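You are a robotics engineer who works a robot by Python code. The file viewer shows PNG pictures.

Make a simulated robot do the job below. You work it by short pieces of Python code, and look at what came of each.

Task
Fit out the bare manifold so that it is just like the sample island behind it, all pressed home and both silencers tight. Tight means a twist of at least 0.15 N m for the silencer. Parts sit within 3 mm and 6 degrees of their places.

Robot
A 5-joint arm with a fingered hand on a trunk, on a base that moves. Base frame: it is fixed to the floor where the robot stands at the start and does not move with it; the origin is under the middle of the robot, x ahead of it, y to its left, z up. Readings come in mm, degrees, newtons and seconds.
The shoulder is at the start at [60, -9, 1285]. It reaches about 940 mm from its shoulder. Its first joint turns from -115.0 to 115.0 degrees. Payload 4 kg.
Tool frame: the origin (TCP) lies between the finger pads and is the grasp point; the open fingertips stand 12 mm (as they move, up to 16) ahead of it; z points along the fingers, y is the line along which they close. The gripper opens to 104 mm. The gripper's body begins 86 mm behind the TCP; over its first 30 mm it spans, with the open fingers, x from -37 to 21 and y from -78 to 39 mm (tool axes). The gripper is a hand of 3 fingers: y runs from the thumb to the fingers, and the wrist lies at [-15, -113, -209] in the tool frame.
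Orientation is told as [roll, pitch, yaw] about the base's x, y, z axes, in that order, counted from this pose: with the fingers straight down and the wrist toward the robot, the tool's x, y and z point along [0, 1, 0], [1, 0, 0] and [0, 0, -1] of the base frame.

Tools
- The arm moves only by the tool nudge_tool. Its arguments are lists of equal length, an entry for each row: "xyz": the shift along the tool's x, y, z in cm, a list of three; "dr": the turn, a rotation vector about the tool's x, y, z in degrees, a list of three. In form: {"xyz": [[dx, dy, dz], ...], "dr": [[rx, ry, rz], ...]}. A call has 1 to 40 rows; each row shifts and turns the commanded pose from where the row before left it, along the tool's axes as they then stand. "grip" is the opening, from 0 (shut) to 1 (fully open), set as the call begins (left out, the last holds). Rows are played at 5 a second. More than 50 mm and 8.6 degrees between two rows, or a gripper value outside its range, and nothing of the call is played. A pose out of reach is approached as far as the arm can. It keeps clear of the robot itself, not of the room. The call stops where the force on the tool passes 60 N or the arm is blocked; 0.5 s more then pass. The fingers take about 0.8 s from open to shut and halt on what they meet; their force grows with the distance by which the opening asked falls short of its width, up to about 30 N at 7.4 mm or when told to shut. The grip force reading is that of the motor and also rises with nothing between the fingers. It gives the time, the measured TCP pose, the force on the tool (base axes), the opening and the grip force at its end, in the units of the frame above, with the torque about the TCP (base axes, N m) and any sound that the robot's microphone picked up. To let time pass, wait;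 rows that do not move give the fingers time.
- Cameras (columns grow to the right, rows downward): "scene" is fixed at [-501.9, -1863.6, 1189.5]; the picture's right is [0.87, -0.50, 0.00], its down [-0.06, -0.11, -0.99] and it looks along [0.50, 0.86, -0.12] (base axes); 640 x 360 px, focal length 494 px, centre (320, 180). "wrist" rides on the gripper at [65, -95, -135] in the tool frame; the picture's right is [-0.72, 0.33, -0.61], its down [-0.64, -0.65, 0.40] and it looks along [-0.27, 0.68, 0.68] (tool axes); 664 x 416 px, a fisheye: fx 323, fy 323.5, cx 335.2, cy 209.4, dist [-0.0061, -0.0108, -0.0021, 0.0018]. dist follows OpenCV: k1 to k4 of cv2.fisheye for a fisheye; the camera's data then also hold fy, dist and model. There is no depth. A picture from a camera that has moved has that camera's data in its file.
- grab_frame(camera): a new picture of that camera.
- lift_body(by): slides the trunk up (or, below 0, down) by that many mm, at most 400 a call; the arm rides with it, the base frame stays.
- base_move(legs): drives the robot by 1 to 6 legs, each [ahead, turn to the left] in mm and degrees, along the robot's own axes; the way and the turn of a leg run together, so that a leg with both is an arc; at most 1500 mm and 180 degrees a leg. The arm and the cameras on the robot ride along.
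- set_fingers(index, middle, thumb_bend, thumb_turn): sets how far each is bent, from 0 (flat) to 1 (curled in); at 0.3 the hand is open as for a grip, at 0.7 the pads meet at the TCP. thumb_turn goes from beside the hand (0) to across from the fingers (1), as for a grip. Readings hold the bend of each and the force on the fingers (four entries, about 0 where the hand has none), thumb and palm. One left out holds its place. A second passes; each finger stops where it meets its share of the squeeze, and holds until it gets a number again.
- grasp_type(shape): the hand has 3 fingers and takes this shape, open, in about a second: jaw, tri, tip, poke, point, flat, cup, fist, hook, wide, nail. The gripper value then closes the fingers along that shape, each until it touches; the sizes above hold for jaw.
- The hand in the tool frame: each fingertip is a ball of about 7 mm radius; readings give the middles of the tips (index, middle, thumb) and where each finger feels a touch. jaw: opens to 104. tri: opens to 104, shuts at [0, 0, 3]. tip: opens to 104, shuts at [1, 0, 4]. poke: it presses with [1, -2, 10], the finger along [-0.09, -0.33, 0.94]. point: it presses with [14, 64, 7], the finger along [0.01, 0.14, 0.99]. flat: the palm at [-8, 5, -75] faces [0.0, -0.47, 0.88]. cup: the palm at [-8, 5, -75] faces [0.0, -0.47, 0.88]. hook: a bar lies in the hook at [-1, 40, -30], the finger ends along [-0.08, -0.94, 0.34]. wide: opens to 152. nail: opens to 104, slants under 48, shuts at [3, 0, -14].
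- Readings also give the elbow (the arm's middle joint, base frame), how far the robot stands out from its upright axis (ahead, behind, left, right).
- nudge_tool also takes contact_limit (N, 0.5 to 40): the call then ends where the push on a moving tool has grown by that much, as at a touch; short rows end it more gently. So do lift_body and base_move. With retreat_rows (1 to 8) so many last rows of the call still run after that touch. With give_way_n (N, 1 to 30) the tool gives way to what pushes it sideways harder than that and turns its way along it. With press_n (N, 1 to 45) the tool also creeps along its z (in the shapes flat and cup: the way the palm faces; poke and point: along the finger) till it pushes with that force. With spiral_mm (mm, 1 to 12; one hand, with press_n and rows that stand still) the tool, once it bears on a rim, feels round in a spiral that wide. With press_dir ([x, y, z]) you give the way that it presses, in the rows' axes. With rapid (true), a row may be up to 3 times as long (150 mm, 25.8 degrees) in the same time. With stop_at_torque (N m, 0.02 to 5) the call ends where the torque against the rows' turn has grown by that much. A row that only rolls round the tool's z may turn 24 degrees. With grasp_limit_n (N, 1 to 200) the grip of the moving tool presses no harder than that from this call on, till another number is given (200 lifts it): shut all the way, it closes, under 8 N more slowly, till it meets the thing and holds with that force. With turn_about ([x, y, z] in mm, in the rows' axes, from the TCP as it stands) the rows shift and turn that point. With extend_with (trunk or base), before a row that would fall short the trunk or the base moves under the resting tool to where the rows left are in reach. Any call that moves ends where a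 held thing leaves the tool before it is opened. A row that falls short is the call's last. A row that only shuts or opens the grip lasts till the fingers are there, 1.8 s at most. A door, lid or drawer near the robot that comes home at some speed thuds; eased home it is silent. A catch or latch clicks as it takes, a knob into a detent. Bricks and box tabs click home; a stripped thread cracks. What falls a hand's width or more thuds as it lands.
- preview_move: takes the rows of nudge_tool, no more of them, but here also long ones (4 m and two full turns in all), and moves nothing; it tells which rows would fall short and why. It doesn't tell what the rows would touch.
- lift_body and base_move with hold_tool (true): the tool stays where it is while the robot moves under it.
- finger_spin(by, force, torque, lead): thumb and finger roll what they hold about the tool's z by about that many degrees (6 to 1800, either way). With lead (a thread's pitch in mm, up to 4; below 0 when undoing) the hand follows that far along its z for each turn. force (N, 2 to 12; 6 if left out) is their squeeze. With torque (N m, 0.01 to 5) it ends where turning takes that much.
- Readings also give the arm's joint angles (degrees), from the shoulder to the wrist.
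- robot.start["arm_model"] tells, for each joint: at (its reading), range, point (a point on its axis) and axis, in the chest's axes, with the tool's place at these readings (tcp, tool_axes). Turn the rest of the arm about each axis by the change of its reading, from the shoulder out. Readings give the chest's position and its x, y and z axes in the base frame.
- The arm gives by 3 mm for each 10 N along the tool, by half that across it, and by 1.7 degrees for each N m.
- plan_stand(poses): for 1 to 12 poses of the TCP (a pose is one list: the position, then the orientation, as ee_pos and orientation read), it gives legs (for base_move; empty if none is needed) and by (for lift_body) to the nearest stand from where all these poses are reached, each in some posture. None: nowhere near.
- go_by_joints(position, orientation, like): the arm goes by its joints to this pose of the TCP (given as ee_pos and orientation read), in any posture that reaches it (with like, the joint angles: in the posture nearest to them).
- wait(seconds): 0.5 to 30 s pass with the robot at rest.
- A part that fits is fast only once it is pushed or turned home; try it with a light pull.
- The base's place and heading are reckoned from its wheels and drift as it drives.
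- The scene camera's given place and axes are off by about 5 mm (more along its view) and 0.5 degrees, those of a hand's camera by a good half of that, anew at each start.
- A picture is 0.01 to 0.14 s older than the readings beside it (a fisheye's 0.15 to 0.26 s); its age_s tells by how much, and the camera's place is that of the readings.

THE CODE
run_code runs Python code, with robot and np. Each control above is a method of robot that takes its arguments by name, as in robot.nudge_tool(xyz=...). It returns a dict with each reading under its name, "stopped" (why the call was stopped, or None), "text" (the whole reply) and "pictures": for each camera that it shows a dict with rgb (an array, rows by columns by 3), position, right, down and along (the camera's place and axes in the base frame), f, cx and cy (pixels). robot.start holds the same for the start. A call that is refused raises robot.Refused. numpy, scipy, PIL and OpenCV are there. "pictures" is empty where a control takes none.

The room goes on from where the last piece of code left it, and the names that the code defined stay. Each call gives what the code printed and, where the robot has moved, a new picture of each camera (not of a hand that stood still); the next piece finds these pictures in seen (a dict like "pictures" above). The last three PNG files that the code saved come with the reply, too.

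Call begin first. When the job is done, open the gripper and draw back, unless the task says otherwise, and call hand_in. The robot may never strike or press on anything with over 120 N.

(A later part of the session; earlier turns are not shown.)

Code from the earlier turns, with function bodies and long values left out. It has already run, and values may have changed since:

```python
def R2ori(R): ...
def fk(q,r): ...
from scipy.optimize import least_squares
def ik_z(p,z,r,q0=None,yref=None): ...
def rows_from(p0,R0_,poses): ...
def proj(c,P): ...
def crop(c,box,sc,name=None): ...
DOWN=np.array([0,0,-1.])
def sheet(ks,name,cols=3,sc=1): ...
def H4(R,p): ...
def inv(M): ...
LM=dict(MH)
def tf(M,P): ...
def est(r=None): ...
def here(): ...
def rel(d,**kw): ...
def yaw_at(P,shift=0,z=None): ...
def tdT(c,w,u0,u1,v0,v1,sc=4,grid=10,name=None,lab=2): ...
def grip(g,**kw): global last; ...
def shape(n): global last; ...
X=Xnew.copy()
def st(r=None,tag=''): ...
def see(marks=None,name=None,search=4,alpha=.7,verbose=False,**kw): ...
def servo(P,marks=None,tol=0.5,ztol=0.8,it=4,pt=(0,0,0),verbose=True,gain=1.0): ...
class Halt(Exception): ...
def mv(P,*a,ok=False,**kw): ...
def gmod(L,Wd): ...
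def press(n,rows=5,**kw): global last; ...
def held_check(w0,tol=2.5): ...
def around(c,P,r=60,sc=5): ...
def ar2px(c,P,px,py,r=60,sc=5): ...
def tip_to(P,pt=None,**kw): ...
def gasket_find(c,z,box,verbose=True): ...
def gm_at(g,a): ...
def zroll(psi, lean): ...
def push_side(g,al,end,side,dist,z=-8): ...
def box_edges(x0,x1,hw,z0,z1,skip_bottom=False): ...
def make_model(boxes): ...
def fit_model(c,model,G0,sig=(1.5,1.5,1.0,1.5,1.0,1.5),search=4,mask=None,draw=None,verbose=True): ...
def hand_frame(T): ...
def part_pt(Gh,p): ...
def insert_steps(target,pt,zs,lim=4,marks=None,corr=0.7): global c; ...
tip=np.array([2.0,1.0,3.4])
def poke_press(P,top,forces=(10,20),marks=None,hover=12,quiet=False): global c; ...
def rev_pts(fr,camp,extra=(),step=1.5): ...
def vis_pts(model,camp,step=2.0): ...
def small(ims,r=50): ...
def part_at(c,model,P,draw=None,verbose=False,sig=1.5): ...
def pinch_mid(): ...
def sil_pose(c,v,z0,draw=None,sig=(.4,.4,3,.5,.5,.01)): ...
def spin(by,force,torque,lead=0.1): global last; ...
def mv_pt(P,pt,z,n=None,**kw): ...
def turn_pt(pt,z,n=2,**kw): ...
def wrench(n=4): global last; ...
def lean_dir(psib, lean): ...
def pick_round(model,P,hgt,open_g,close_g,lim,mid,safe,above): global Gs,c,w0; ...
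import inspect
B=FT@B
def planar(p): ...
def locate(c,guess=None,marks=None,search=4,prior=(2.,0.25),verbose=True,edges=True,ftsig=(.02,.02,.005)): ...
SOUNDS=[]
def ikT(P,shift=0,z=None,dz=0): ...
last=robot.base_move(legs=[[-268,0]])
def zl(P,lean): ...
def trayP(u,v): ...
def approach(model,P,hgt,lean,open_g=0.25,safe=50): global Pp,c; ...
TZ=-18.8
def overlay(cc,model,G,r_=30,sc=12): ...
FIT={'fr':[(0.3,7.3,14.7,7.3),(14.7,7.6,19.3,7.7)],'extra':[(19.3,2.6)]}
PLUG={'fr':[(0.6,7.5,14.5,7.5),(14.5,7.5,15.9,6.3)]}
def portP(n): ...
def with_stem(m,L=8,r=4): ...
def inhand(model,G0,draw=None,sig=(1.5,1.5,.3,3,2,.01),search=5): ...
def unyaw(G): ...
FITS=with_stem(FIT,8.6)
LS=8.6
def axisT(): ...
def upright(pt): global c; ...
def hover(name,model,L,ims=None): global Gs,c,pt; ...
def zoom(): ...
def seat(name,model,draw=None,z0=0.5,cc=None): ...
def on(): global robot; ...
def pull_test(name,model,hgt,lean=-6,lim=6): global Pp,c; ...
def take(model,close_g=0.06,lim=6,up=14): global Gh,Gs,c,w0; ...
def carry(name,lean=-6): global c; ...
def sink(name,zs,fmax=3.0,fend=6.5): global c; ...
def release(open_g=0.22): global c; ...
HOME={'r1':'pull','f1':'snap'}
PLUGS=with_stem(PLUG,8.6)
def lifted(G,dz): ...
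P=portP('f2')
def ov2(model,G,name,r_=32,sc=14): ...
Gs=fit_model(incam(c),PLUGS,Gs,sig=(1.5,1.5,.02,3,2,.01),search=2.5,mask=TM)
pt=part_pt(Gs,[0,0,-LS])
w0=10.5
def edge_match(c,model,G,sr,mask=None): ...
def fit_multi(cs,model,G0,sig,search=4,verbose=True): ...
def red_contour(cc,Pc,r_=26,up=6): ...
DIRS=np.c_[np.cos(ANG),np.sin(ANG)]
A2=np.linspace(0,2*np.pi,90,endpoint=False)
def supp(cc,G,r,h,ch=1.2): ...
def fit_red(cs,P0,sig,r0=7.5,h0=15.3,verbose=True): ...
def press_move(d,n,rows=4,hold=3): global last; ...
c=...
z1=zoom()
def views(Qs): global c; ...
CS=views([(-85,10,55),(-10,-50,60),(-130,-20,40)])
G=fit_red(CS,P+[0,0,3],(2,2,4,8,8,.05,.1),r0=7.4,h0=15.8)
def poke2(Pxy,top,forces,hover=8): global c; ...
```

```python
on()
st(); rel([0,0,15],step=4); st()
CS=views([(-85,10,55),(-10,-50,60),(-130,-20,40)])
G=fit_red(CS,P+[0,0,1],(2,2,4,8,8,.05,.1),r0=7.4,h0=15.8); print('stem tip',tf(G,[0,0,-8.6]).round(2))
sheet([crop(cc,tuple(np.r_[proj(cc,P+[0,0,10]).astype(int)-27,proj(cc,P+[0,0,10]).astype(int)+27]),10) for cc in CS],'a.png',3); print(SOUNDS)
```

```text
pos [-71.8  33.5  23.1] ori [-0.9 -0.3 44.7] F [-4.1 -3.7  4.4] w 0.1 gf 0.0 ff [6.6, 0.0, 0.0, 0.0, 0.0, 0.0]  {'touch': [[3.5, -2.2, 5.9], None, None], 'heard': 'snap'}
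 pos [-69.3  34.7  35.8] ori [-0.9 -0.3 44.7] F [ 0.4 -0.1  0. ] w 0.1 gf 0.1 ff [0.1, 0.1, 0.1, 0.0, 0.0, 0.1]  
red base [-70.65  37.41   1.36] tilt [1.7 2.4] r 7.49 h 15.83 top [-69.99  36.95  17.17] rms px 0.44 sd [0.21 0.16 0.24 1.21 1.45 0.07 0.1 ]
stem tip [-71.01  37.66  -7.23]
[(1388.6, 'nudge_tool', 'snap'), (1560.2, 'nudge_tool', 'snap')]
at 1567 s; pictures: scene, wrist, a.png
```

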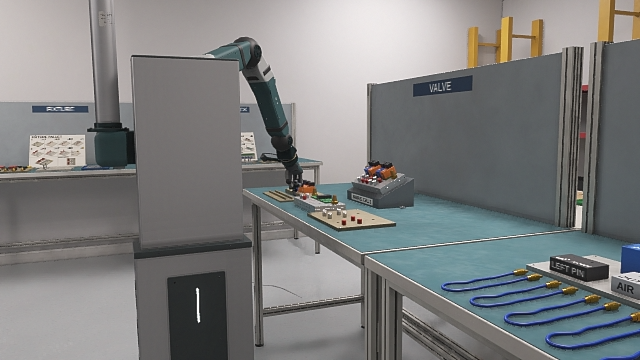

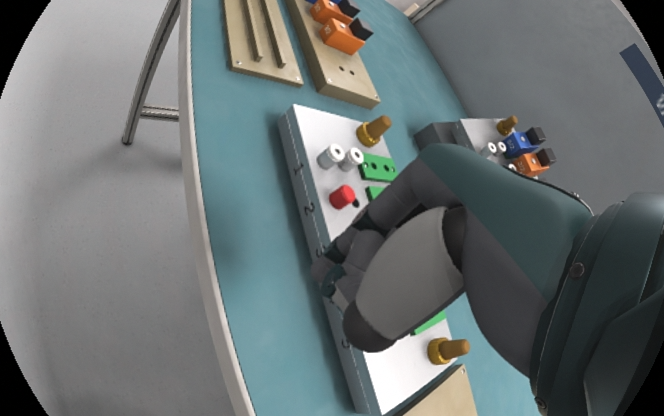

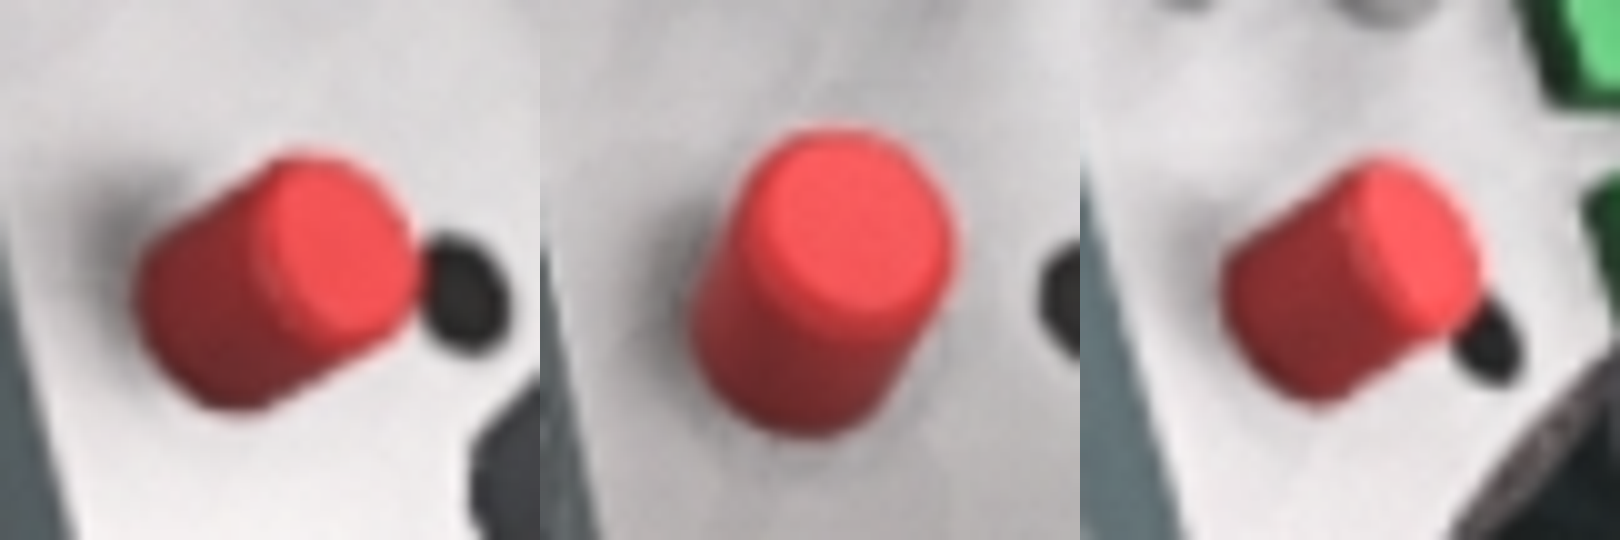

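```python
on()
for cc in CS: print([fit_model(cc,m,H4(np.eye(3),portP(n)),sig=(.1,.1,3,.3,.3,.01),verbose=False,search=3)[2,3].round(2) for n,m in (('f2',PLUG),('f1',FIT),('r1',FIT))])
rel([0,0,15],step=10)
r=poke2([-71.0,37.0],17,(5,10)); rel([0,0,8],step=2); rel([0,0,20],step=5)
CS=views([(-85,10,55),(-10,-50,60),(-130,-20,40)])
G=fit_red(CS,P+[0,0,1],(2,2,4,8,8,.05,.1),r0=7.4,h0=15.8)
for cc in CS: print([fit_model(cc,m,H4(np.eye(3),portP(n)),sig=(.1,.1,3,.3,.3,.01),verbose=False,search=3)[2,3].round(2) for n,m in (('f2',PLUG),('f1',FIT),('r1',FIT))])
```

```text
[np.float64(2.26), np.float64(-0.51), np.float64(-0.5)]
[np.float64(2.52), np.float64(-0.44), np.float64(-0.3)]
[np.float64(1.65), np.float64(-0.56), np.float64(-0.62)]
 pos [-68.3  35.8  26.4] ori [-1.1 -0.3 45.1] F [0.9 0.9 0.4] w 0.1 gf 0.0 ff [0.0, 0.0, 0.0, 0.0, 0.1, 0.0] STOP stopped in row 8: the force on the tool changed by as much as was asked; the commanded pos 
  touch [-71.9  36.3  24.7] [-68.7  35.8  26.6]
   5 [-0.3  0.5  4.5] None [-70.   37.5  23.2] [-69.1  35.9  26.5]
   10 [-0.9 -0.3  9.2] None [-69.4  38.6  22.3] [-68.9  36.3  26.3]
red base [-71.02  37.19   1.09] tilt [0.6 1.9] r 7.44 h 15.81 top [-70.5   37.02  16.9 ] rms px 0.44 sd [0.2  0.15 0.23 1.08 1.29 0.05 0.1 ]
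[np.float64(1.28), np.float64(-0.6), np.float64(-0.51)]
[np.float64(1.55), np.float64(-0.62), np.float64(-0.5)]
[np.float64(0.86), np.float64(-0.43), np.float64(-0.52)]
at 1587 s; pictures: scene, wrist
```

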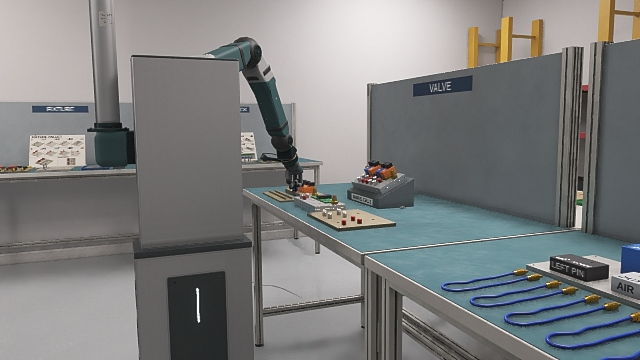

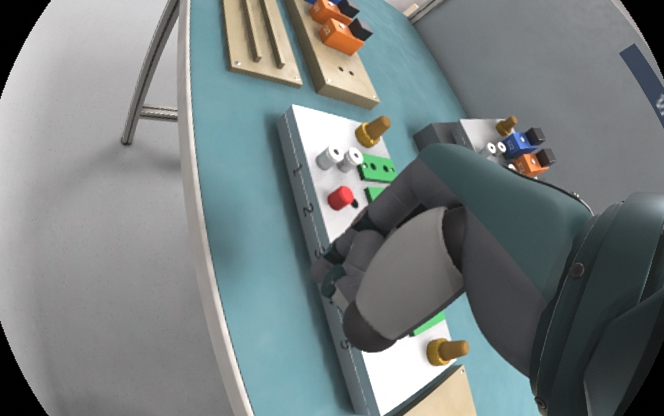

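```python
on()
psi=yaw_at(P+[0,0,20],z=DOWN); hd=np.array([np.cos(np.radians(psi)),np.sin(np.radians(psi)),0])
def zpitch(P,pitch):
    psi=yaw_at(P,z=DOWN); hd=np.array([np.cos(np.radians(psi)),np.sin(np.radians(psi)),0]); return DOWN*np.cos(np.radians(pitch))+hd*np.sin(np.radians(pitch))
def pressV(n,rows=8,d=(0,0),hold=0):
    global last
    R=here()[:3,:3]; dt=R.T@np.array([d[0],d[1],0.])/10/rows
    last=robot.nudge_tool(xyz=[dt.tolist()]*rows+[[0,0,0]]*hold,dr=[[0,0,0]]*(rows+hold),press_n=n,press_dir=(R.T@DOWN).tolist()); return last
rel([0,0,15],step=10); mv_pt(P+[0,0,45],tip,zpitch(P,12),step=15); c=servo(P+[0,0,17+7+7],LM,tol=.5,ztol=2,pt=tip,gain=.8); print(last['fingertips'])
rel([0,0,-12],step=1.5,contact_limit=2,ok=True); c=see(LM,alpha=0); print('  touch',tf(c['T'],last['fingertips'][0]).round(1),tf(c['T'],tip).round(1))
for n in (6,12,18,25):
    pressV(n); F=B[:3,:3]@np.array(last['mean force']); c=see(LM,alpha=0); ft=tf(c['T'],last['fingertips'][0]); print('  ',n,F.round(1),last['stopped'],ft.round(1),tf(c['T'],tip).round(1))
    if last['stopped'] or np.linalg.norm((ft-P)[:2])>4: break
sheet([zoom()],'a.png',1); rel([0,0,10],step=2,ok=True); rel([0,0,20],step=5); mv(here()[:3,3],z=DOWN)
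CS=views([(-85,10,55),(-10,-50,60),(-130,-20,40)])
G=fit_red(CS,P+[0,0,1],(2,2,4,8,8,.05,.1),r0=7.4,h0=15.8)
for cc in CS: print([fit_model(cc,m,H4(np.eye(3),portP(n)),sig=(.1,.1,3,.3,.3,.01),verbose=False,search=3)[2,3].round(2) for n,m in (('f2',PLUG),('f1',FIT),('r1',FIT))])
```

```text
servo n 3 err [  2.15  -2.8  -16.56] ori [ -1.27 -12.11  45.04]
  servo n 3 err [ 0.3   0.07 -3.63] ori [ -1.25 -12.1   44.96]
  servo n 3 err [-0.17 -0.2   0.31] ori [ -1.25 -12.14  44.99]
[[1.8, 0.1, 3.0], [-8.7, -4.5, -47.3], [6.2, -3.0, -41.0]]
 pos [-70.2  33.5  24.6] ori [ -1.2 -12.3  45. ] F [-0.2 -0.5  0.8] w 0.1 gf 0.1 ff [0.5, 0.0, 0.0, 0.0, 0.1, 0.1] STOP stopped in row 8: the force on the tool changed by as much as was asked; the commanded pos {'touch': [[3.7, 1.8, 10.7], None, None]}
  touch [-71.8  34.5  21.7] [-70.3  36.3  21.8]
   6 [-0.7 -0.9  5.4] None [-70.7  37.4  21.7] [-71.2  37.2  21.3]
   12 [-0.7 -1.7 11.3] None [-70.4  38.3  21.8] [-71.2  37.4  21.7]
   18 [ 1.5  0.7 15.4] None [-69.1  37.8  19.9] [-69.4  38.5  18.8]
   25 [-0.1 -2.1 23.8] None [-69.5  38.6  17.7] [-70.5  38.   18.4]
red base [-71.2   37.16   0.44] tilt [ 2.8 -0.9] r 7.41 h 15.77 top [-71.45  36.4   16.18] rms px 0.44 sd [0.18 0.14 0.23 0.88 1.13 0.04 0.1 ]
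[np.float64(-0.54), np.float64(-0.48), np.float64(-0.45)]
[np.float64(-0.48), np.float64(-0.59), np.float64(-0.47)]
[np.float64(-0.34), np.float64(-0.52), np.float64(-0.54)]
at 1614 s; pictures: scene, wrist, a.png
```

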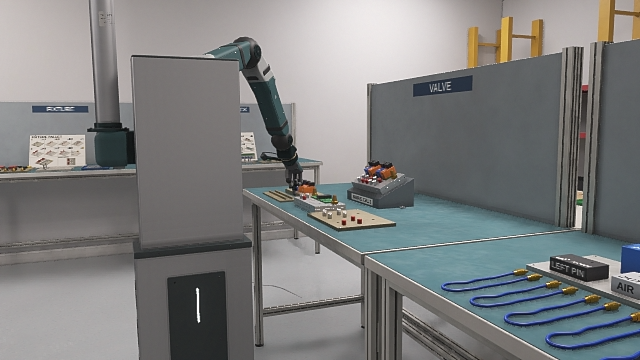

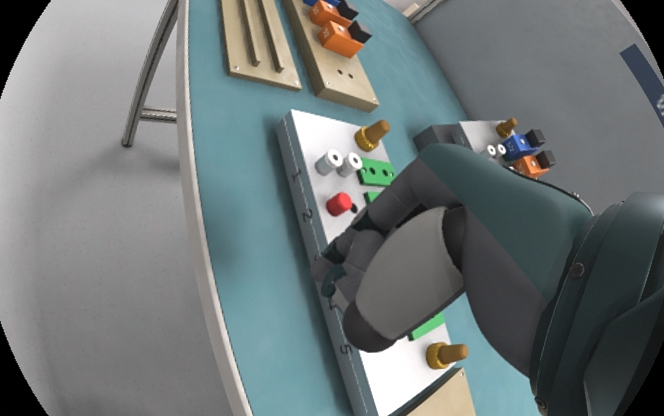

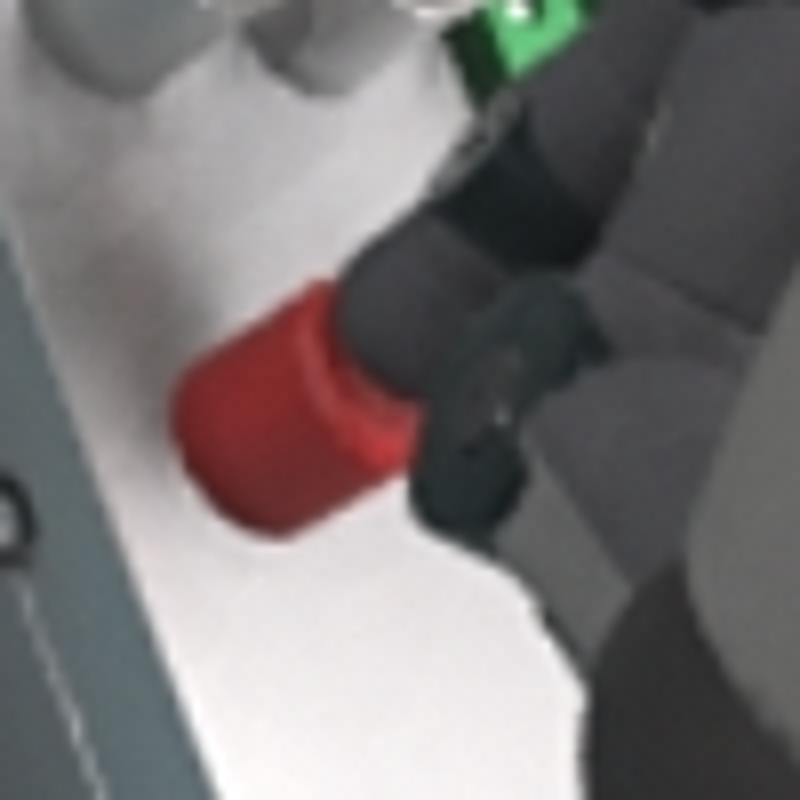

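```python
on()
HOME['f2']='snap+press'
def hover(name,model,L,ims=None,aim=(0.2,0.0)):
    global c,Gs,pt
    P=portP(name); LM.pop(name,None)
    Gs=inhand(model,lifted(Gs,0.4)); pt=part_pt(Gs,[0,0,-L]); print('  axis',np.degrees(axisT()[:2]).round(1),'pinch',part_pt(Gs,[0,0,11]).round(1))
    if np.degrees(np.arccos(axisT()[2]))>2.5: upright(pt)
    e=P-tf(c['T'],pt); rel([e[0],e[1],0],step=4); c=see(LM)
    e=P+[0,0,14]-tf(c['T'],pt); rel(e,step=4); held_check(w0,4)
    c=see(LM); Gs=inhand(model,Gs,draw=ims,sig=(1,1,.05,2,1.5,.01),search=3); pt=part_pt(Gs,[0,0,-L])
    e=P+[aim[0],aim[1],4]-tf(c['T'],pt); rel(e,step=3)
    c=servo(P+[aim[0],aim[1],2.0],LM,tol=.4,ztol=1,pt=pt,gain=.6,verbose=False); print('  tip',(tf(c['T'],pt)-P).round(2),'yaw',R2ori(c['T'][:3,:3]).round(1),'axis',np.degrees(axisT()[:2]).round(1))
def sink(name,zs,fmax=3.5,fend=6.5):
    global c
    P=portP(name); F0z=wrench(1)[0]; n0=len(SOUNDS)
    for z in zs:
        p=tf(c['T'],pt); e=(P-p)[:2]; e=np.where(np.abs(e)>0.4,e*.5,0) if z>-7 else [0,0]
        rel([e[0],e[1],max(z-p[2],-2.5 if z>-8.5 else -1.2)],step=1.0,hold=3,ok=True); F=B[:3,:3]@np.array(last['mean force'])-F0z
        c=see(LM); print('  tip',(tf(c['T'],pt)-P).round(2).tolist(),'F',F.round(1),'w',last['gripper_width'],last['stopped'])
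        if any('snap' in str(s[2]) for s in SOUNDS[n0:]): return 'snap'
        if last['stopped'] or np.linalg.norm(F)>(fmax if z>-8.5 else fend) or last['grip_force']<2: return 'stop'
    return 'end'
def held_check(w0,tol=4):
    if last['gripper_width']<7 or last['grip_force']<1.5 or abs(last['gripper_width']-w0)>max(tol,4.2): raise Halt(f"grip changed {last['gripper_width']} {last['grip_force']}")
ZS=[0.3,-1.5,-3.5,-5.5,-7.5,-9,-10,-11,-11.5,-12,-12.5,-13]
rel([0,0,18],step=10)
im=approach(FIT,trayP(-95,-260),13,-6,safe=55); take(FIT); carry('r2'); ims=[None]; hover('r2',FITS,LS,ims); ims.append(zoom())
r=sink('r2',ZS); print(r); st(); ims.append(zoom())
if r=='snap': HOME['r2']=r; release(0.21); print('base z',seat('r2',FIT,ims)); sheet(ims[1:],'a.png',2)
else: sheet(ims[2:],'a.png',2)
```

```text
part [ -90.18 -242.43  -18.8 ] nominal [ -89.79 -242.27  -18.8 ]
part [ -90.32 -242.55  -18.8 ]
fit [-90.25, -242.43, -18.8, 0.0, 0.0, 0.0] n 93 / 110 med px 0.33 sd [0.09, 0.07, 0.01, 0.01, 0.01, 0.01]
mid-part [ 0.39  0.91 12.66] [-7.1 -0.2 33.4]
in hand before [ -0.47   1.32 -16.12   7.08   0.2    0.  ]
 pos [ -89.9 -241.5   -2.8] ori [-6.9 -0.3 33.4] F [0. 0. 0.] w 11.3 gf 5.7 ff [5.5, 0.0, 0.1, 0.0, 5.4, 0.0]  {'touch': [[1.3, 5.8, 3.9], None, [0.7, -9.2, 2.7]]}
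fit [-0.07, 2.64, -15.5, 8.48, 1.98, 0.11] n 76 / 123 med px 0.24 sd [0.14, 0.12, 0.05, 0.41, 0.52, 0.01]
  axis [2.2 0.3] pinch [1.  0.3 4.6]
fit [0.06, 2.68, -15.49, 8.61, 1.73, 0.09] n 75 / 123 med px 0.26 sd [0.16, 0.13, 0.05, 0.44, 0.54, 0.01]
  tip [0.03 0.01 2.5 ] yaw [-6.9 -0.4 51.7] axis [2.2 0. ]
  tip [0.14, 0.21, 0.54] F [ 0.3 -0.  -0. ] w 10.7 None
  tip [-0.39, 0.55, -2.16] F [ 0.3 -0.1  0.5] w 10.6 None
  tip [0.66, 0.22, -3.95] F [0.4 0.2 0.6] w 10.6 None
  tip [0.67, 0.24, -4.97] F [ 0.1  0.2 -0.2] w 10.6 None
  tip [0.3, 0.2, -6.8] F [ 0.4  0.1 -0.1] w 10.5 None
  tip [0.57, 0.31, -8.55] F [ 0.5 -0.4  0.1] w 10.5 None
  tip [2.03, -0.07, -9.31] F [-0.7 -0.2  1.1] w 10.5 None
  tip [1.12, 0.1, -10.3] F [-0.3  0.3  1.6] w 9.8 None
   HEARD (1663.9, 'nudge_tool', 'snap')
  tip [0.17, 0.41, -10.77] F [-1.6  0.2  4.4] w 9.8 None
snap
 pos [-46.1  36.8  13.6] ori [-6.7 -0.5 51.6] F [-1.6  0.1  4.3] w 9.8 gf 6.3 ff [5.6, 0.0, 0.0, 0.0, 6.5, 0.1]  {'touch': [[0.9, 5.7, 3.8], None, [0.9, -7.5, 3.2]]}
 pos [-46.3  36.3  12.9] ori [-6.7 -0.4 51.6] F [-0.3  0.2  0.7] w 23.4 gf 0.0 ff [0.3, 0.1, 0.0, 0.0, 0.0, 0.0]  
base z -0.45
at 1670 s; pictures: scene, wrist, a.png
```

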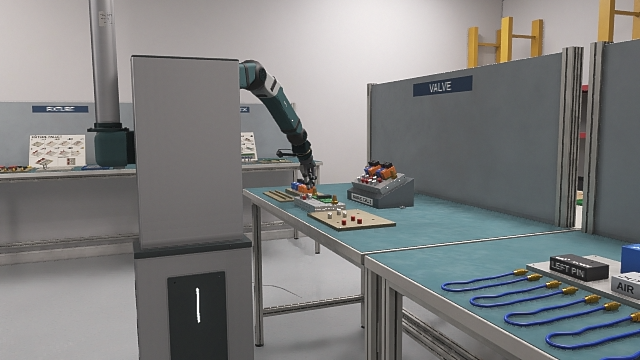

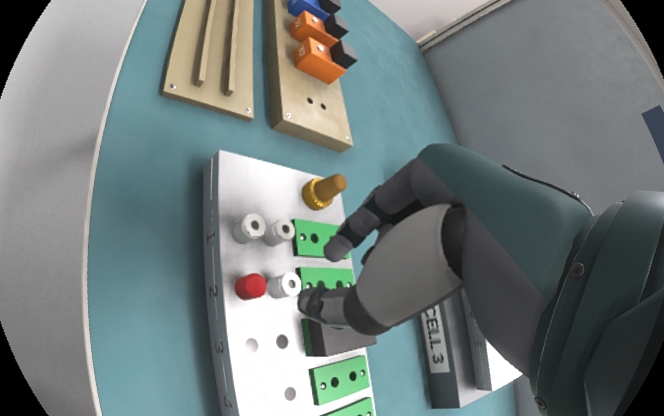

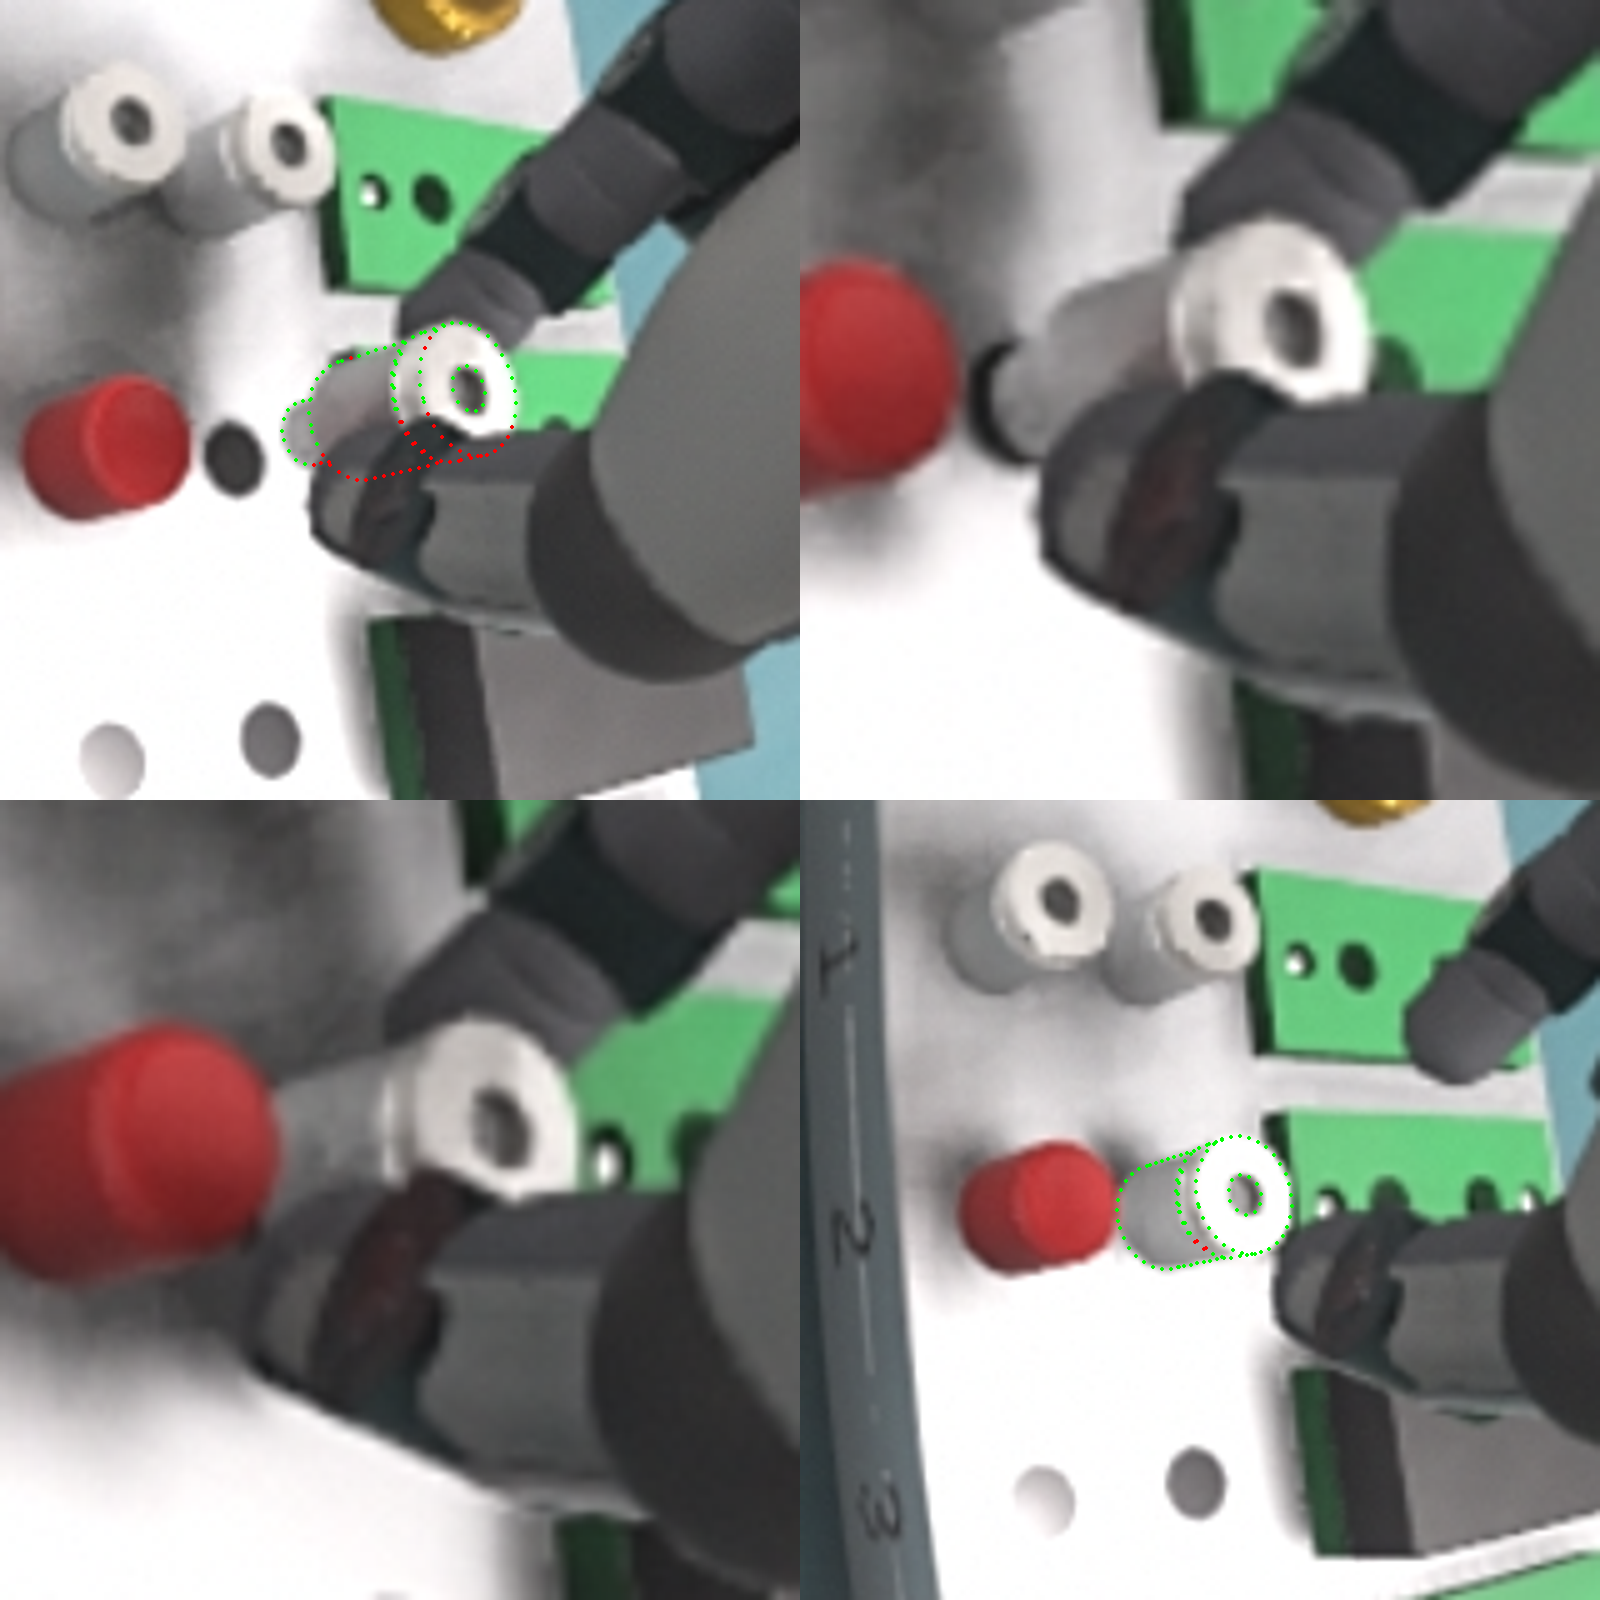

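```python
on()
im=approach(PLUG,trayP(-40,-380),11.5,-12,safe=55); take(PLUG); carry('r3',-12); ims=[None]; hover('r3',PLUGS,LS,ims); ims.append(zoom()); sheet(ims[1:],'a.png',2); st()
```

```text
part [ -32.8  -361.83  -18.8 ] nominal [ -33.15 -361.5   -18.8 ]
part [ -33.14 -361.79  -18.8 ]
fit [-33.22, -361.84, -18.8, 0.0, 0.0, -0.0] n 105 / 112 med px 0.32 sd [0.09, 0.06, 0.01, 0.01, 0.01, 0.01]
mid-part [ 0.12  0.08 11.84] [-12.8  -0.5  27.7]
in hand before [  0.15   2.91 -15.05  12.82   0.52   0.  ]
 pos [ -33.7 -361.4   -3.5] ori [-12.8  -0.5  27.7] F [-0.   0.1  0. ] w 10.6 gf 6.0 ff [5.3, 0.0, 0.0, 0.1, 5.2, 0.0]  {'touch': [[-0.5, 8.0, 3.8], None, [0.0, -8.4, 3.1]]}
 pos [ -38.  -263.2   54.7] ori [-12.8  -0.1  37.3] F [-0.  -0.6  0.4] w 8.7 gf 6.2 ff [0.1, 0.1, 0.0, 0.0, 0.1, 0.1] STOP stopped in row 10: the held thing left the tool; the commanded pose is now the measured on 
Traceback (most recent call last):
  File "code129", line 14, in carry
    Pt=portP(name); z=zl(Pt+[0,0,20],lean); mv_pt(Pt+[0,0,27],tp(tf(Gs,[0,0,-LS])),z,step=12); held_check(w0,3); c=see(LM,alpha=1)
                                            ~~~~~^^^^^^^^^^^^^^^^^^^^^^^^^^^^^^^^^^^^^^^^^^^^
  File "code86", line 7, in mv_pt
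    return mv(tcp,z=z,n=n,**kw)
  File "code36", line 7, in mv
    r=_mv(P,*a,**kw); chk(ok); return r
                      ~~~^^^^
  File "code36", line 4, in chk
    if last['stopped'] and not ok: raise Halt(last['stopped'])
                                   ^^^^^^^^^^^^^^^^^^^^^^^^^^^
Halt: stopped in row 10: the held thing left the tool; the commanded pose is now the measured one
at 1691 s; pictures: scene, wrist
```

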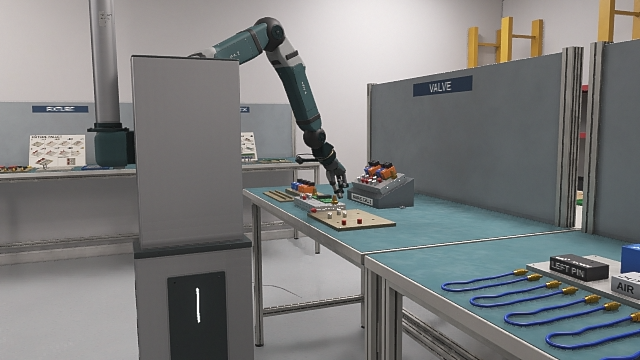

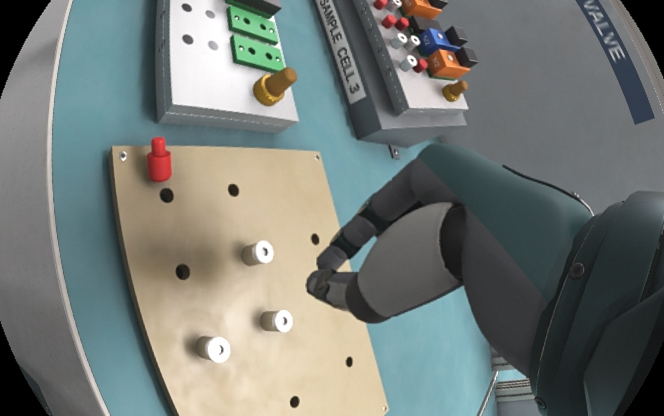

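```python
on()
c=see(LM,alpha=1,verbose=True); a=crop(c,(100,100,220,220),7)
last=robot.wait(seconds=1); c=see(LM,alpha=1); b=crop(c,(100,100,220,220),7); sheet([a,b],'a.png',2)
tdT(c,TZ+7.4,-140,-20,-260,-110,sc=6,name='b.png'); print(last['text'])
```

```text
loc n 3 edges ['mB', 'mF', 'mR', 'tL', 'tF', 'tB'] med 0.04 pos [ -38.38 -263.32   53.84] ori [-12.89  -0.13  37.32] corr [-0.56  0.45  0.12  0.01 -0.16  0.01  0.    0.    0.  ] sd [0.12 0.19 0.29]
clock: 1693.6
ee_pos: [433.2, -418.2, 944.1]
orientation: [-12.8, 0.0, 28.0]
ft_force: [-0.4, -0.1, 0.3]
mean force: [-0.3, 0.04, 0.3]
moment: [0.01, -0.03, -0.01]
gripper_width: 5.5
grip_force: 0.1
shape: tip
bend: [0.66, 0.93, 0.67, 1.0]
finger forces: [0.1, 0.0, 0.0, 0.0, 0.0, 0.0]
fingertips: [[1.4, 9.1, 3.4], [-9.1, -4.6, -47.3], [0.3, -10.1, 2.7]]
joint angles: [71.1, 52.9, 0.0, 103.2, 0.0, -15.1, -20.5]
elbow: [143.9, -480.9, 1460.3]
trunk travel left (down, up): [-798.0, 192.0]
robot x, y, heading: [-150.7, -600.0, 83.0]
stands out: [308.0, 286.0, 326.0, 599.0]
chest position: [-151.8, -601.0, 1285.3]
chest axes: [[0.1236, 0.9923, 0.0], [-0.9923, 0.1236, 0.0001], [0.0001, 0.0, 1.0]]
at 1694 s; pictures: scene, wrist, a.png, b.png
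```

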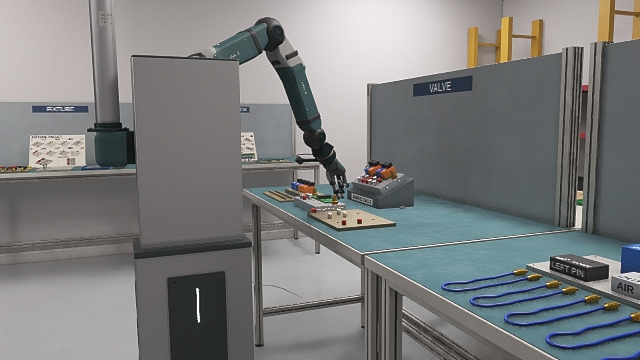

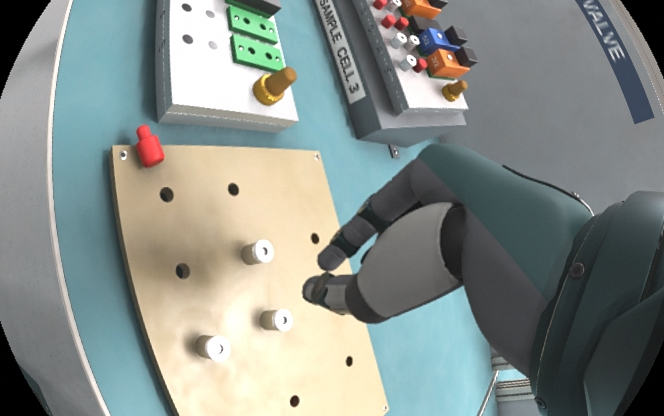

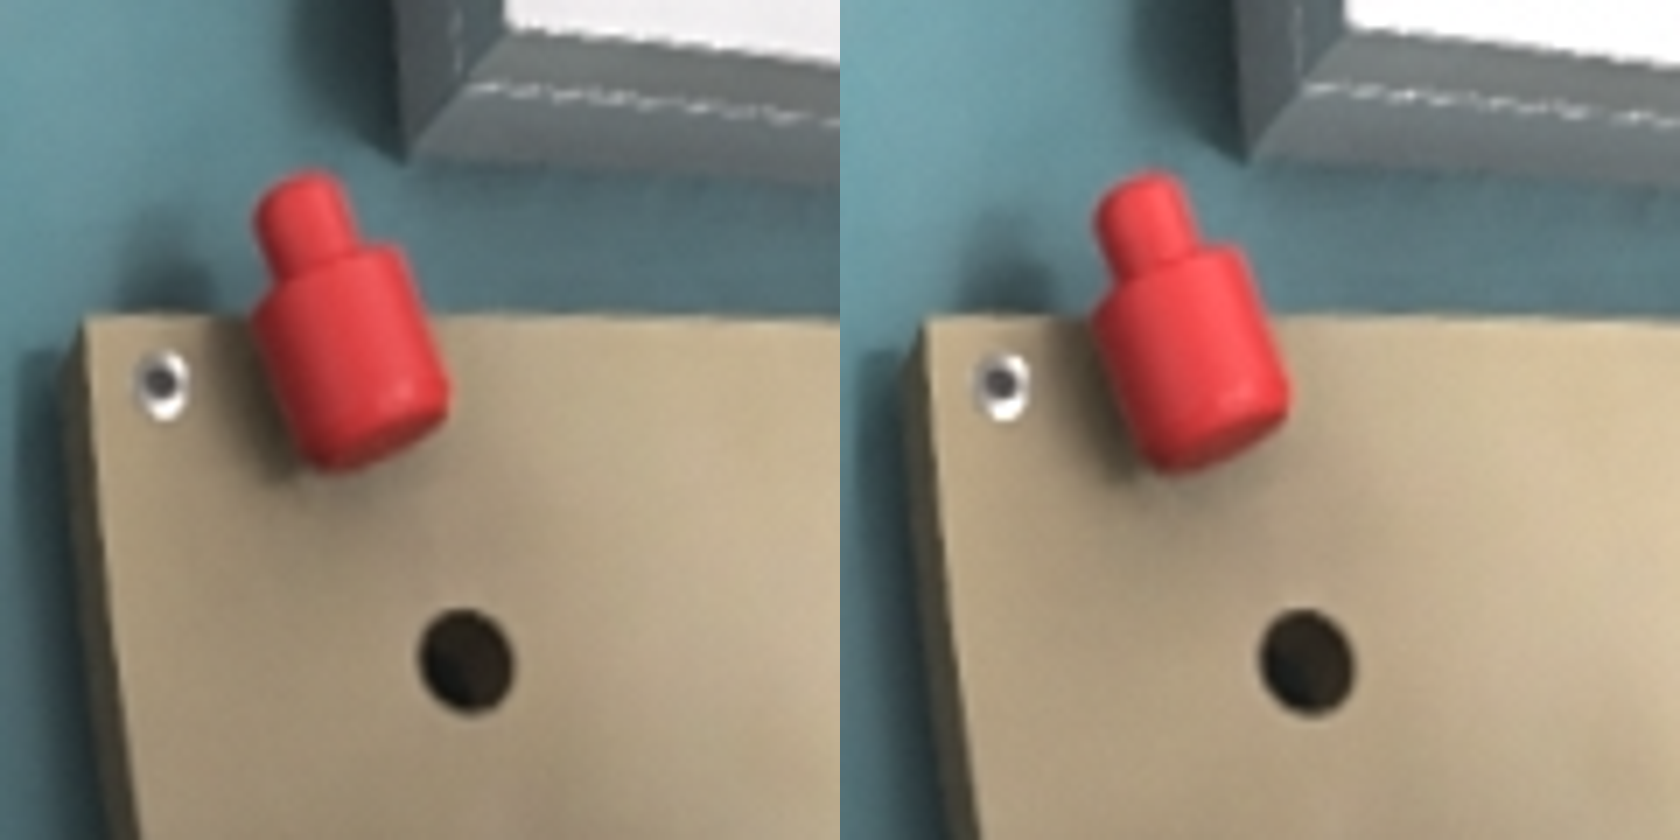

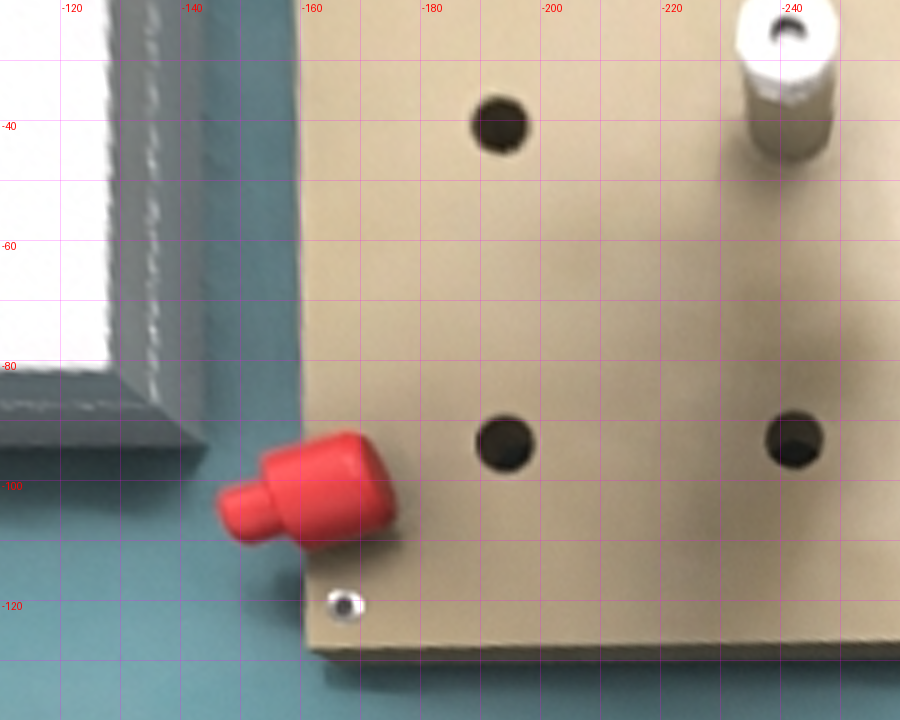

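```python
on()
def suppS(cc,G):
    pts=np.concatenate([np.c_[rr*np.cos(A2),rr*np.sin(A2),0*A2+z] for rr,z in ((3.2,-8.6),(4,-7.8),(7.0,0),(7.45,.5),(7.45,14.6),(6.3,15.8))]); return (proj(cc,tf(G,pts))@DIRS.T).max(0)
def lyingG(Pm,az,el=0):
    # Pm: point on the axis 10 mm over the base; az: heading of the stem
    a=np.array([np.cos(np.radians(az))*np.cos(np.radians(el)),np.sin(np.radians(az))*np.cos(np.radians(el)),np.sin(np.radians(el))]); z=-a; y=np.cross([0,0,1.],z); y/=np.linalg.norm(y); x=np.cross(y,z)
    return H4(np.c_[x,y,z],np.array(Pm)-10*z)
def fit_lying(cs,Pm,az,sig=(5,5,.3,20,.5)):
    S=[(red_contour(cc,tf(lyingG(Pm,az),[0,0,8]),r_=40)@DIRS.T).max(0) for cc in cs]; sig=np.array(sig,float)
    def f(x): G=lyingG(np.array(Pm)+x[:3],az+x[3],x[4]); return np.r_[np.concatenate([suppS(cc,G)-s for cc,s in zip(cs,S)])/.5,x/sig]
    so=least_squares(f,np.zeros(5),loss='soft_l1'); x=so.x
    print('lying',(np.array(Pm)+x[:3]).round(2),'az',(az+x[3]).round(1),'el',x[4].round(1),'rms px',(np.sqrt(np.mean(so.fun[:-5]**2))*.5).round(2)); return np.array(Pm)+x[:3],az+x[3]
def zl2(P,lean):
    psi=yaw_at(P,z=DOWN)-np.degrees(np.arctan(1.327*np.sin(np.radians(lean)))); Bi=inv(B)
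    for _ in range(6):
        z=zroll(psi,lean); q,R,e=ik_z(tf(Bi,P),Bi[:3,:3]@z,last,[60,50,0,80,0,-10,1.7*lean]); y=B[:3,:3]@R[:,1]; psi=np.degrees(np.arctan2(y[1],y[0]))
    return zroll(psi,lean),psi,np.round(q),e
CS=[c['cT']]; grip(0.27)
Pm=np.array([-100.6,-167,-11.0])
for ln in (0,10,40,45,-45,-50): print(ln,*zl2(Pm if abs(ln)<20 else np.array([-40,-195,-5.]),ln)[1:])
z,psi,_,_=zl2(Pm,10)
mv([-100,-200,55],z=z,step=20); c=see(LM,alpha=1,verbose=True); CS.append(c['cT'])
mv([-100,-168,25],step=15); c=see(LM,alpha=1,verbose=True); CS.append(c['cT'])
Pm,az=fit_lying(CS,Pm,109,sig=(5,5,2,20,5)); sheet([overlay(cc,PLUGS,lyingG(Pm,az),r_=35,sc=7) for cc in CS],'a.png',3)
```

```text
0 31.06510556274852 [ 61.  62.   0. 100.   0. -18.  -0.] 0.000490476598125488
10 17.16528092648906 [ 62.  62.   0. 101.   0. -21.  16.] 0.00042075375220919787
40 -16.21766860996386 [ 68.  68.   0. 101.   0. -42.  54.] 0.005146437172542903
45 39.93450910665765 [ 66.  79.   0.  99.   0. -79. -12.] 0.0046292514897169484
-45 13.677783131365254 [ 67.  80.   0.  98.   0. -79.  11.] 0.005181539121558702
-50 -159.68887753699477 [  62.   65.    0.   86.    0.   16. -172.] 34.962293864532974
loc n 6 edges ['mB', 'mF', 'mR', 'tL', 'tF', 'tB'] med 0.02 pos [-104.72 -202.99   53.25] ori [ 6.79  3.92 17.36] corr [ 0.27  0.19  0.31 -0.11 -0.01  0.04  0.    0.    0.  ] sd [0.13 0.18 0.41]
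loc n 5 edges ['mB', 'mF', 'mR', 'tL', 'tF'] med 0.03 pos [-102.53 -169.75   21.84] ori [ 6.82  3.98 20.02] corr [ 0.02  0.96 -0.85 -0.23 -0.21 -0.01  0.   -0.    0.  ] sd [0.14 0.13 0.34]
lying [-101.8  -167.29   -9.91] az 108.5 el 3.1 rms px 0.83
at 1699 s; pictures: scene, wrist, a.png
```

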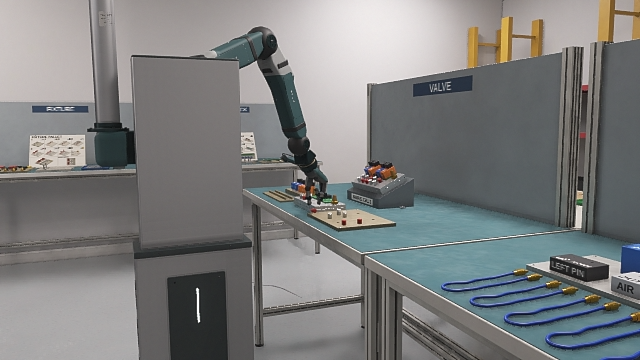

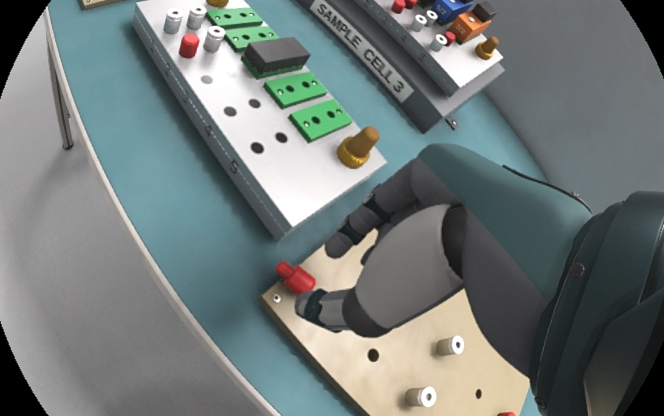

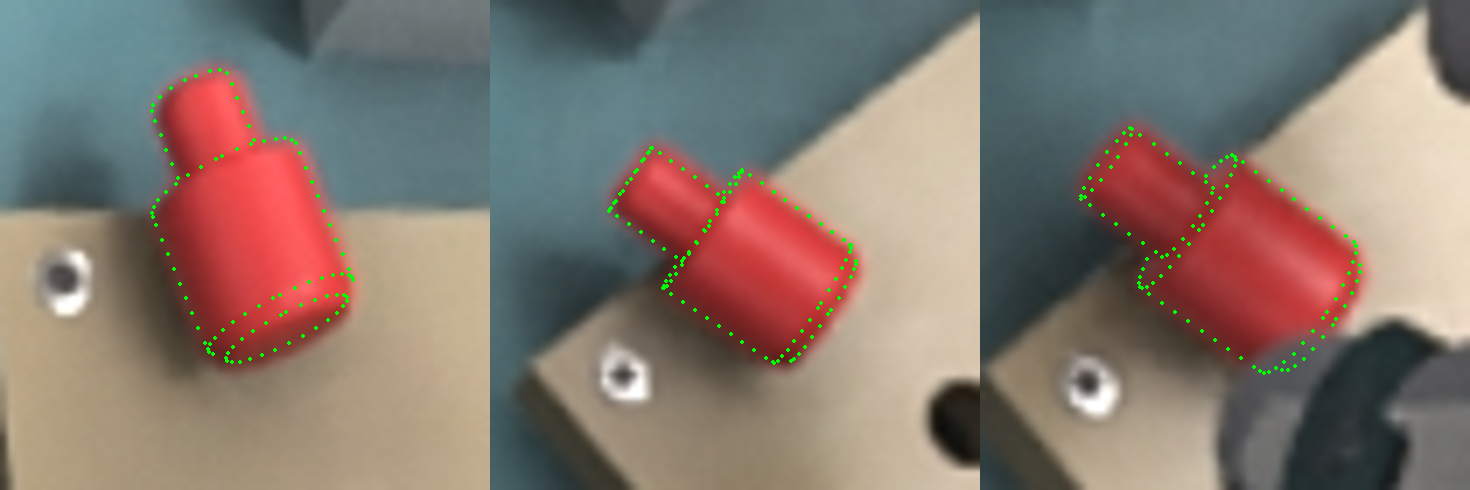

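```python
on()
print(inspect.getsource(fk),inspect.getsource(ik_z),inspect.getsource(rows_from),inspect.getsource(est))
zc=c['T'][:3,2].copy()
IDX=[0,1,3,5,6]
def ik_lean(p,lean,q0,pt=(0,0,0)):
    q=np.array(q0,float)
    def f(x):
        q[IDX]=x; pp,R=fk(q,last); return np.r_[pp+R@np.array(pt)-p,R[2,1]*300,(R[2,0]-np.sin(np.radians(lean)))*300]
    so=least_squares(f,q[IDX].copy()); q[IDX]=so.x; return q.copy(),fk(q,last)[1],np.linalg.norm(so.fun)
Bi=inv(B); q=last['joint angles']
for ln in (0,10,20,30,40,45,30,10,-10,-30,-45,-50):
    q,R,e=ik_lean(tf(Bi,[-35,-191,-3]),ln,q); RT=B[:3,:3]@R; print(ln,q.round(0),R2ori(RT).round(1),round(e,2),'cam',(np.array([-35,-191,-3])+RT@X[:3,3]).round(0))
```

```text
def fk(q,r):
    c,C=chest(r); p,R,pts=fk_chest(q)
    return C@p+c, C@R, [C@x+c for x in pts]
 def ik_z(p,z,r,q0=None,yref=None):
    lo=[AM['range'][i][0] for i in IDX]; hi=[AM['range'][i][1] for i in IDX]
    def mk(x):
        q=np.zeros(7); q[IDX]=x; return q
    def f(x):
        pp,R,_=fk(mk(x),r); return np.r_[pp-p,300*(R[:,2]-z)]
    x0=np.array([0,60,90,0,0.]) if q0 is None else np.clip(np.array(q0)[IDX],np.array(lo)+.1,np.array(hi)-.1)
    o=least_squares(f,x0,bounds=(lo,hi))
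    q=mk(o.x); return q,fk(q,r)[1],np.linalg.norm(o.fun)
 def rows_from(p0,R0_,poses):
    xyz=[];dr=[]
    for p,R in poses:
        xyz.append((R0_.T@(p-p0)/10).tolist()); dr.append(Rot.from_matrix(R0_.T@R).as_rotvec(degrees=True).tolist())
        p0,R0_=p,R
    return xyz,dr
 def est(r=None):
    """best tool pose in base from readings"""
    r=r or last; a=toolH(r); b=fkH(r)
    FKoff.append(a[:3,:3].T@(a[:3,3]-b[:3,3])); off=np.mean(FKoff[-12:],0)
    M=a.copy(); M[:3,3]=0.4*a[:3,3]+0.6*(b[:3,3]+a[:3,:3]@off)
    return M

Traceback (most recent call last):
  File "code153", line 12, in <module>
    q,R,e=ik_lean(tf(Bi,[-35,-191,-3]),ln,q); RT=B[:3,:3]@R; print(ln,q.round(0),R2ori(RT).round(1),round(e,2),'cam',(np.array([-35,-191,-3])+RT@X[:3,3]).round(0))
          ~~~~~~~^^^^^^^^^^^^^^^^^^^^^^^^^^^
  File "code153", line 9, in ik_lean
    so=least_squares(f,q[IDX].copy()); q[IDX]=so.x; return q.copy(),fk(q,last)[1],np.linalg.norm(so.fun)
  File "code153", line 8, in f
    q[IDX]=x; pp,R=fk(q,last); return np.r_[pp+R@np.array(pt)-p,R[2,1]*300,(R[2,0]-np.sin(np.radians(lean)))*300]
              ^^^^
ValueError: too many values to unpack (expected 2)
at 1699 s; pictures: none, as the robot has not moved
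```

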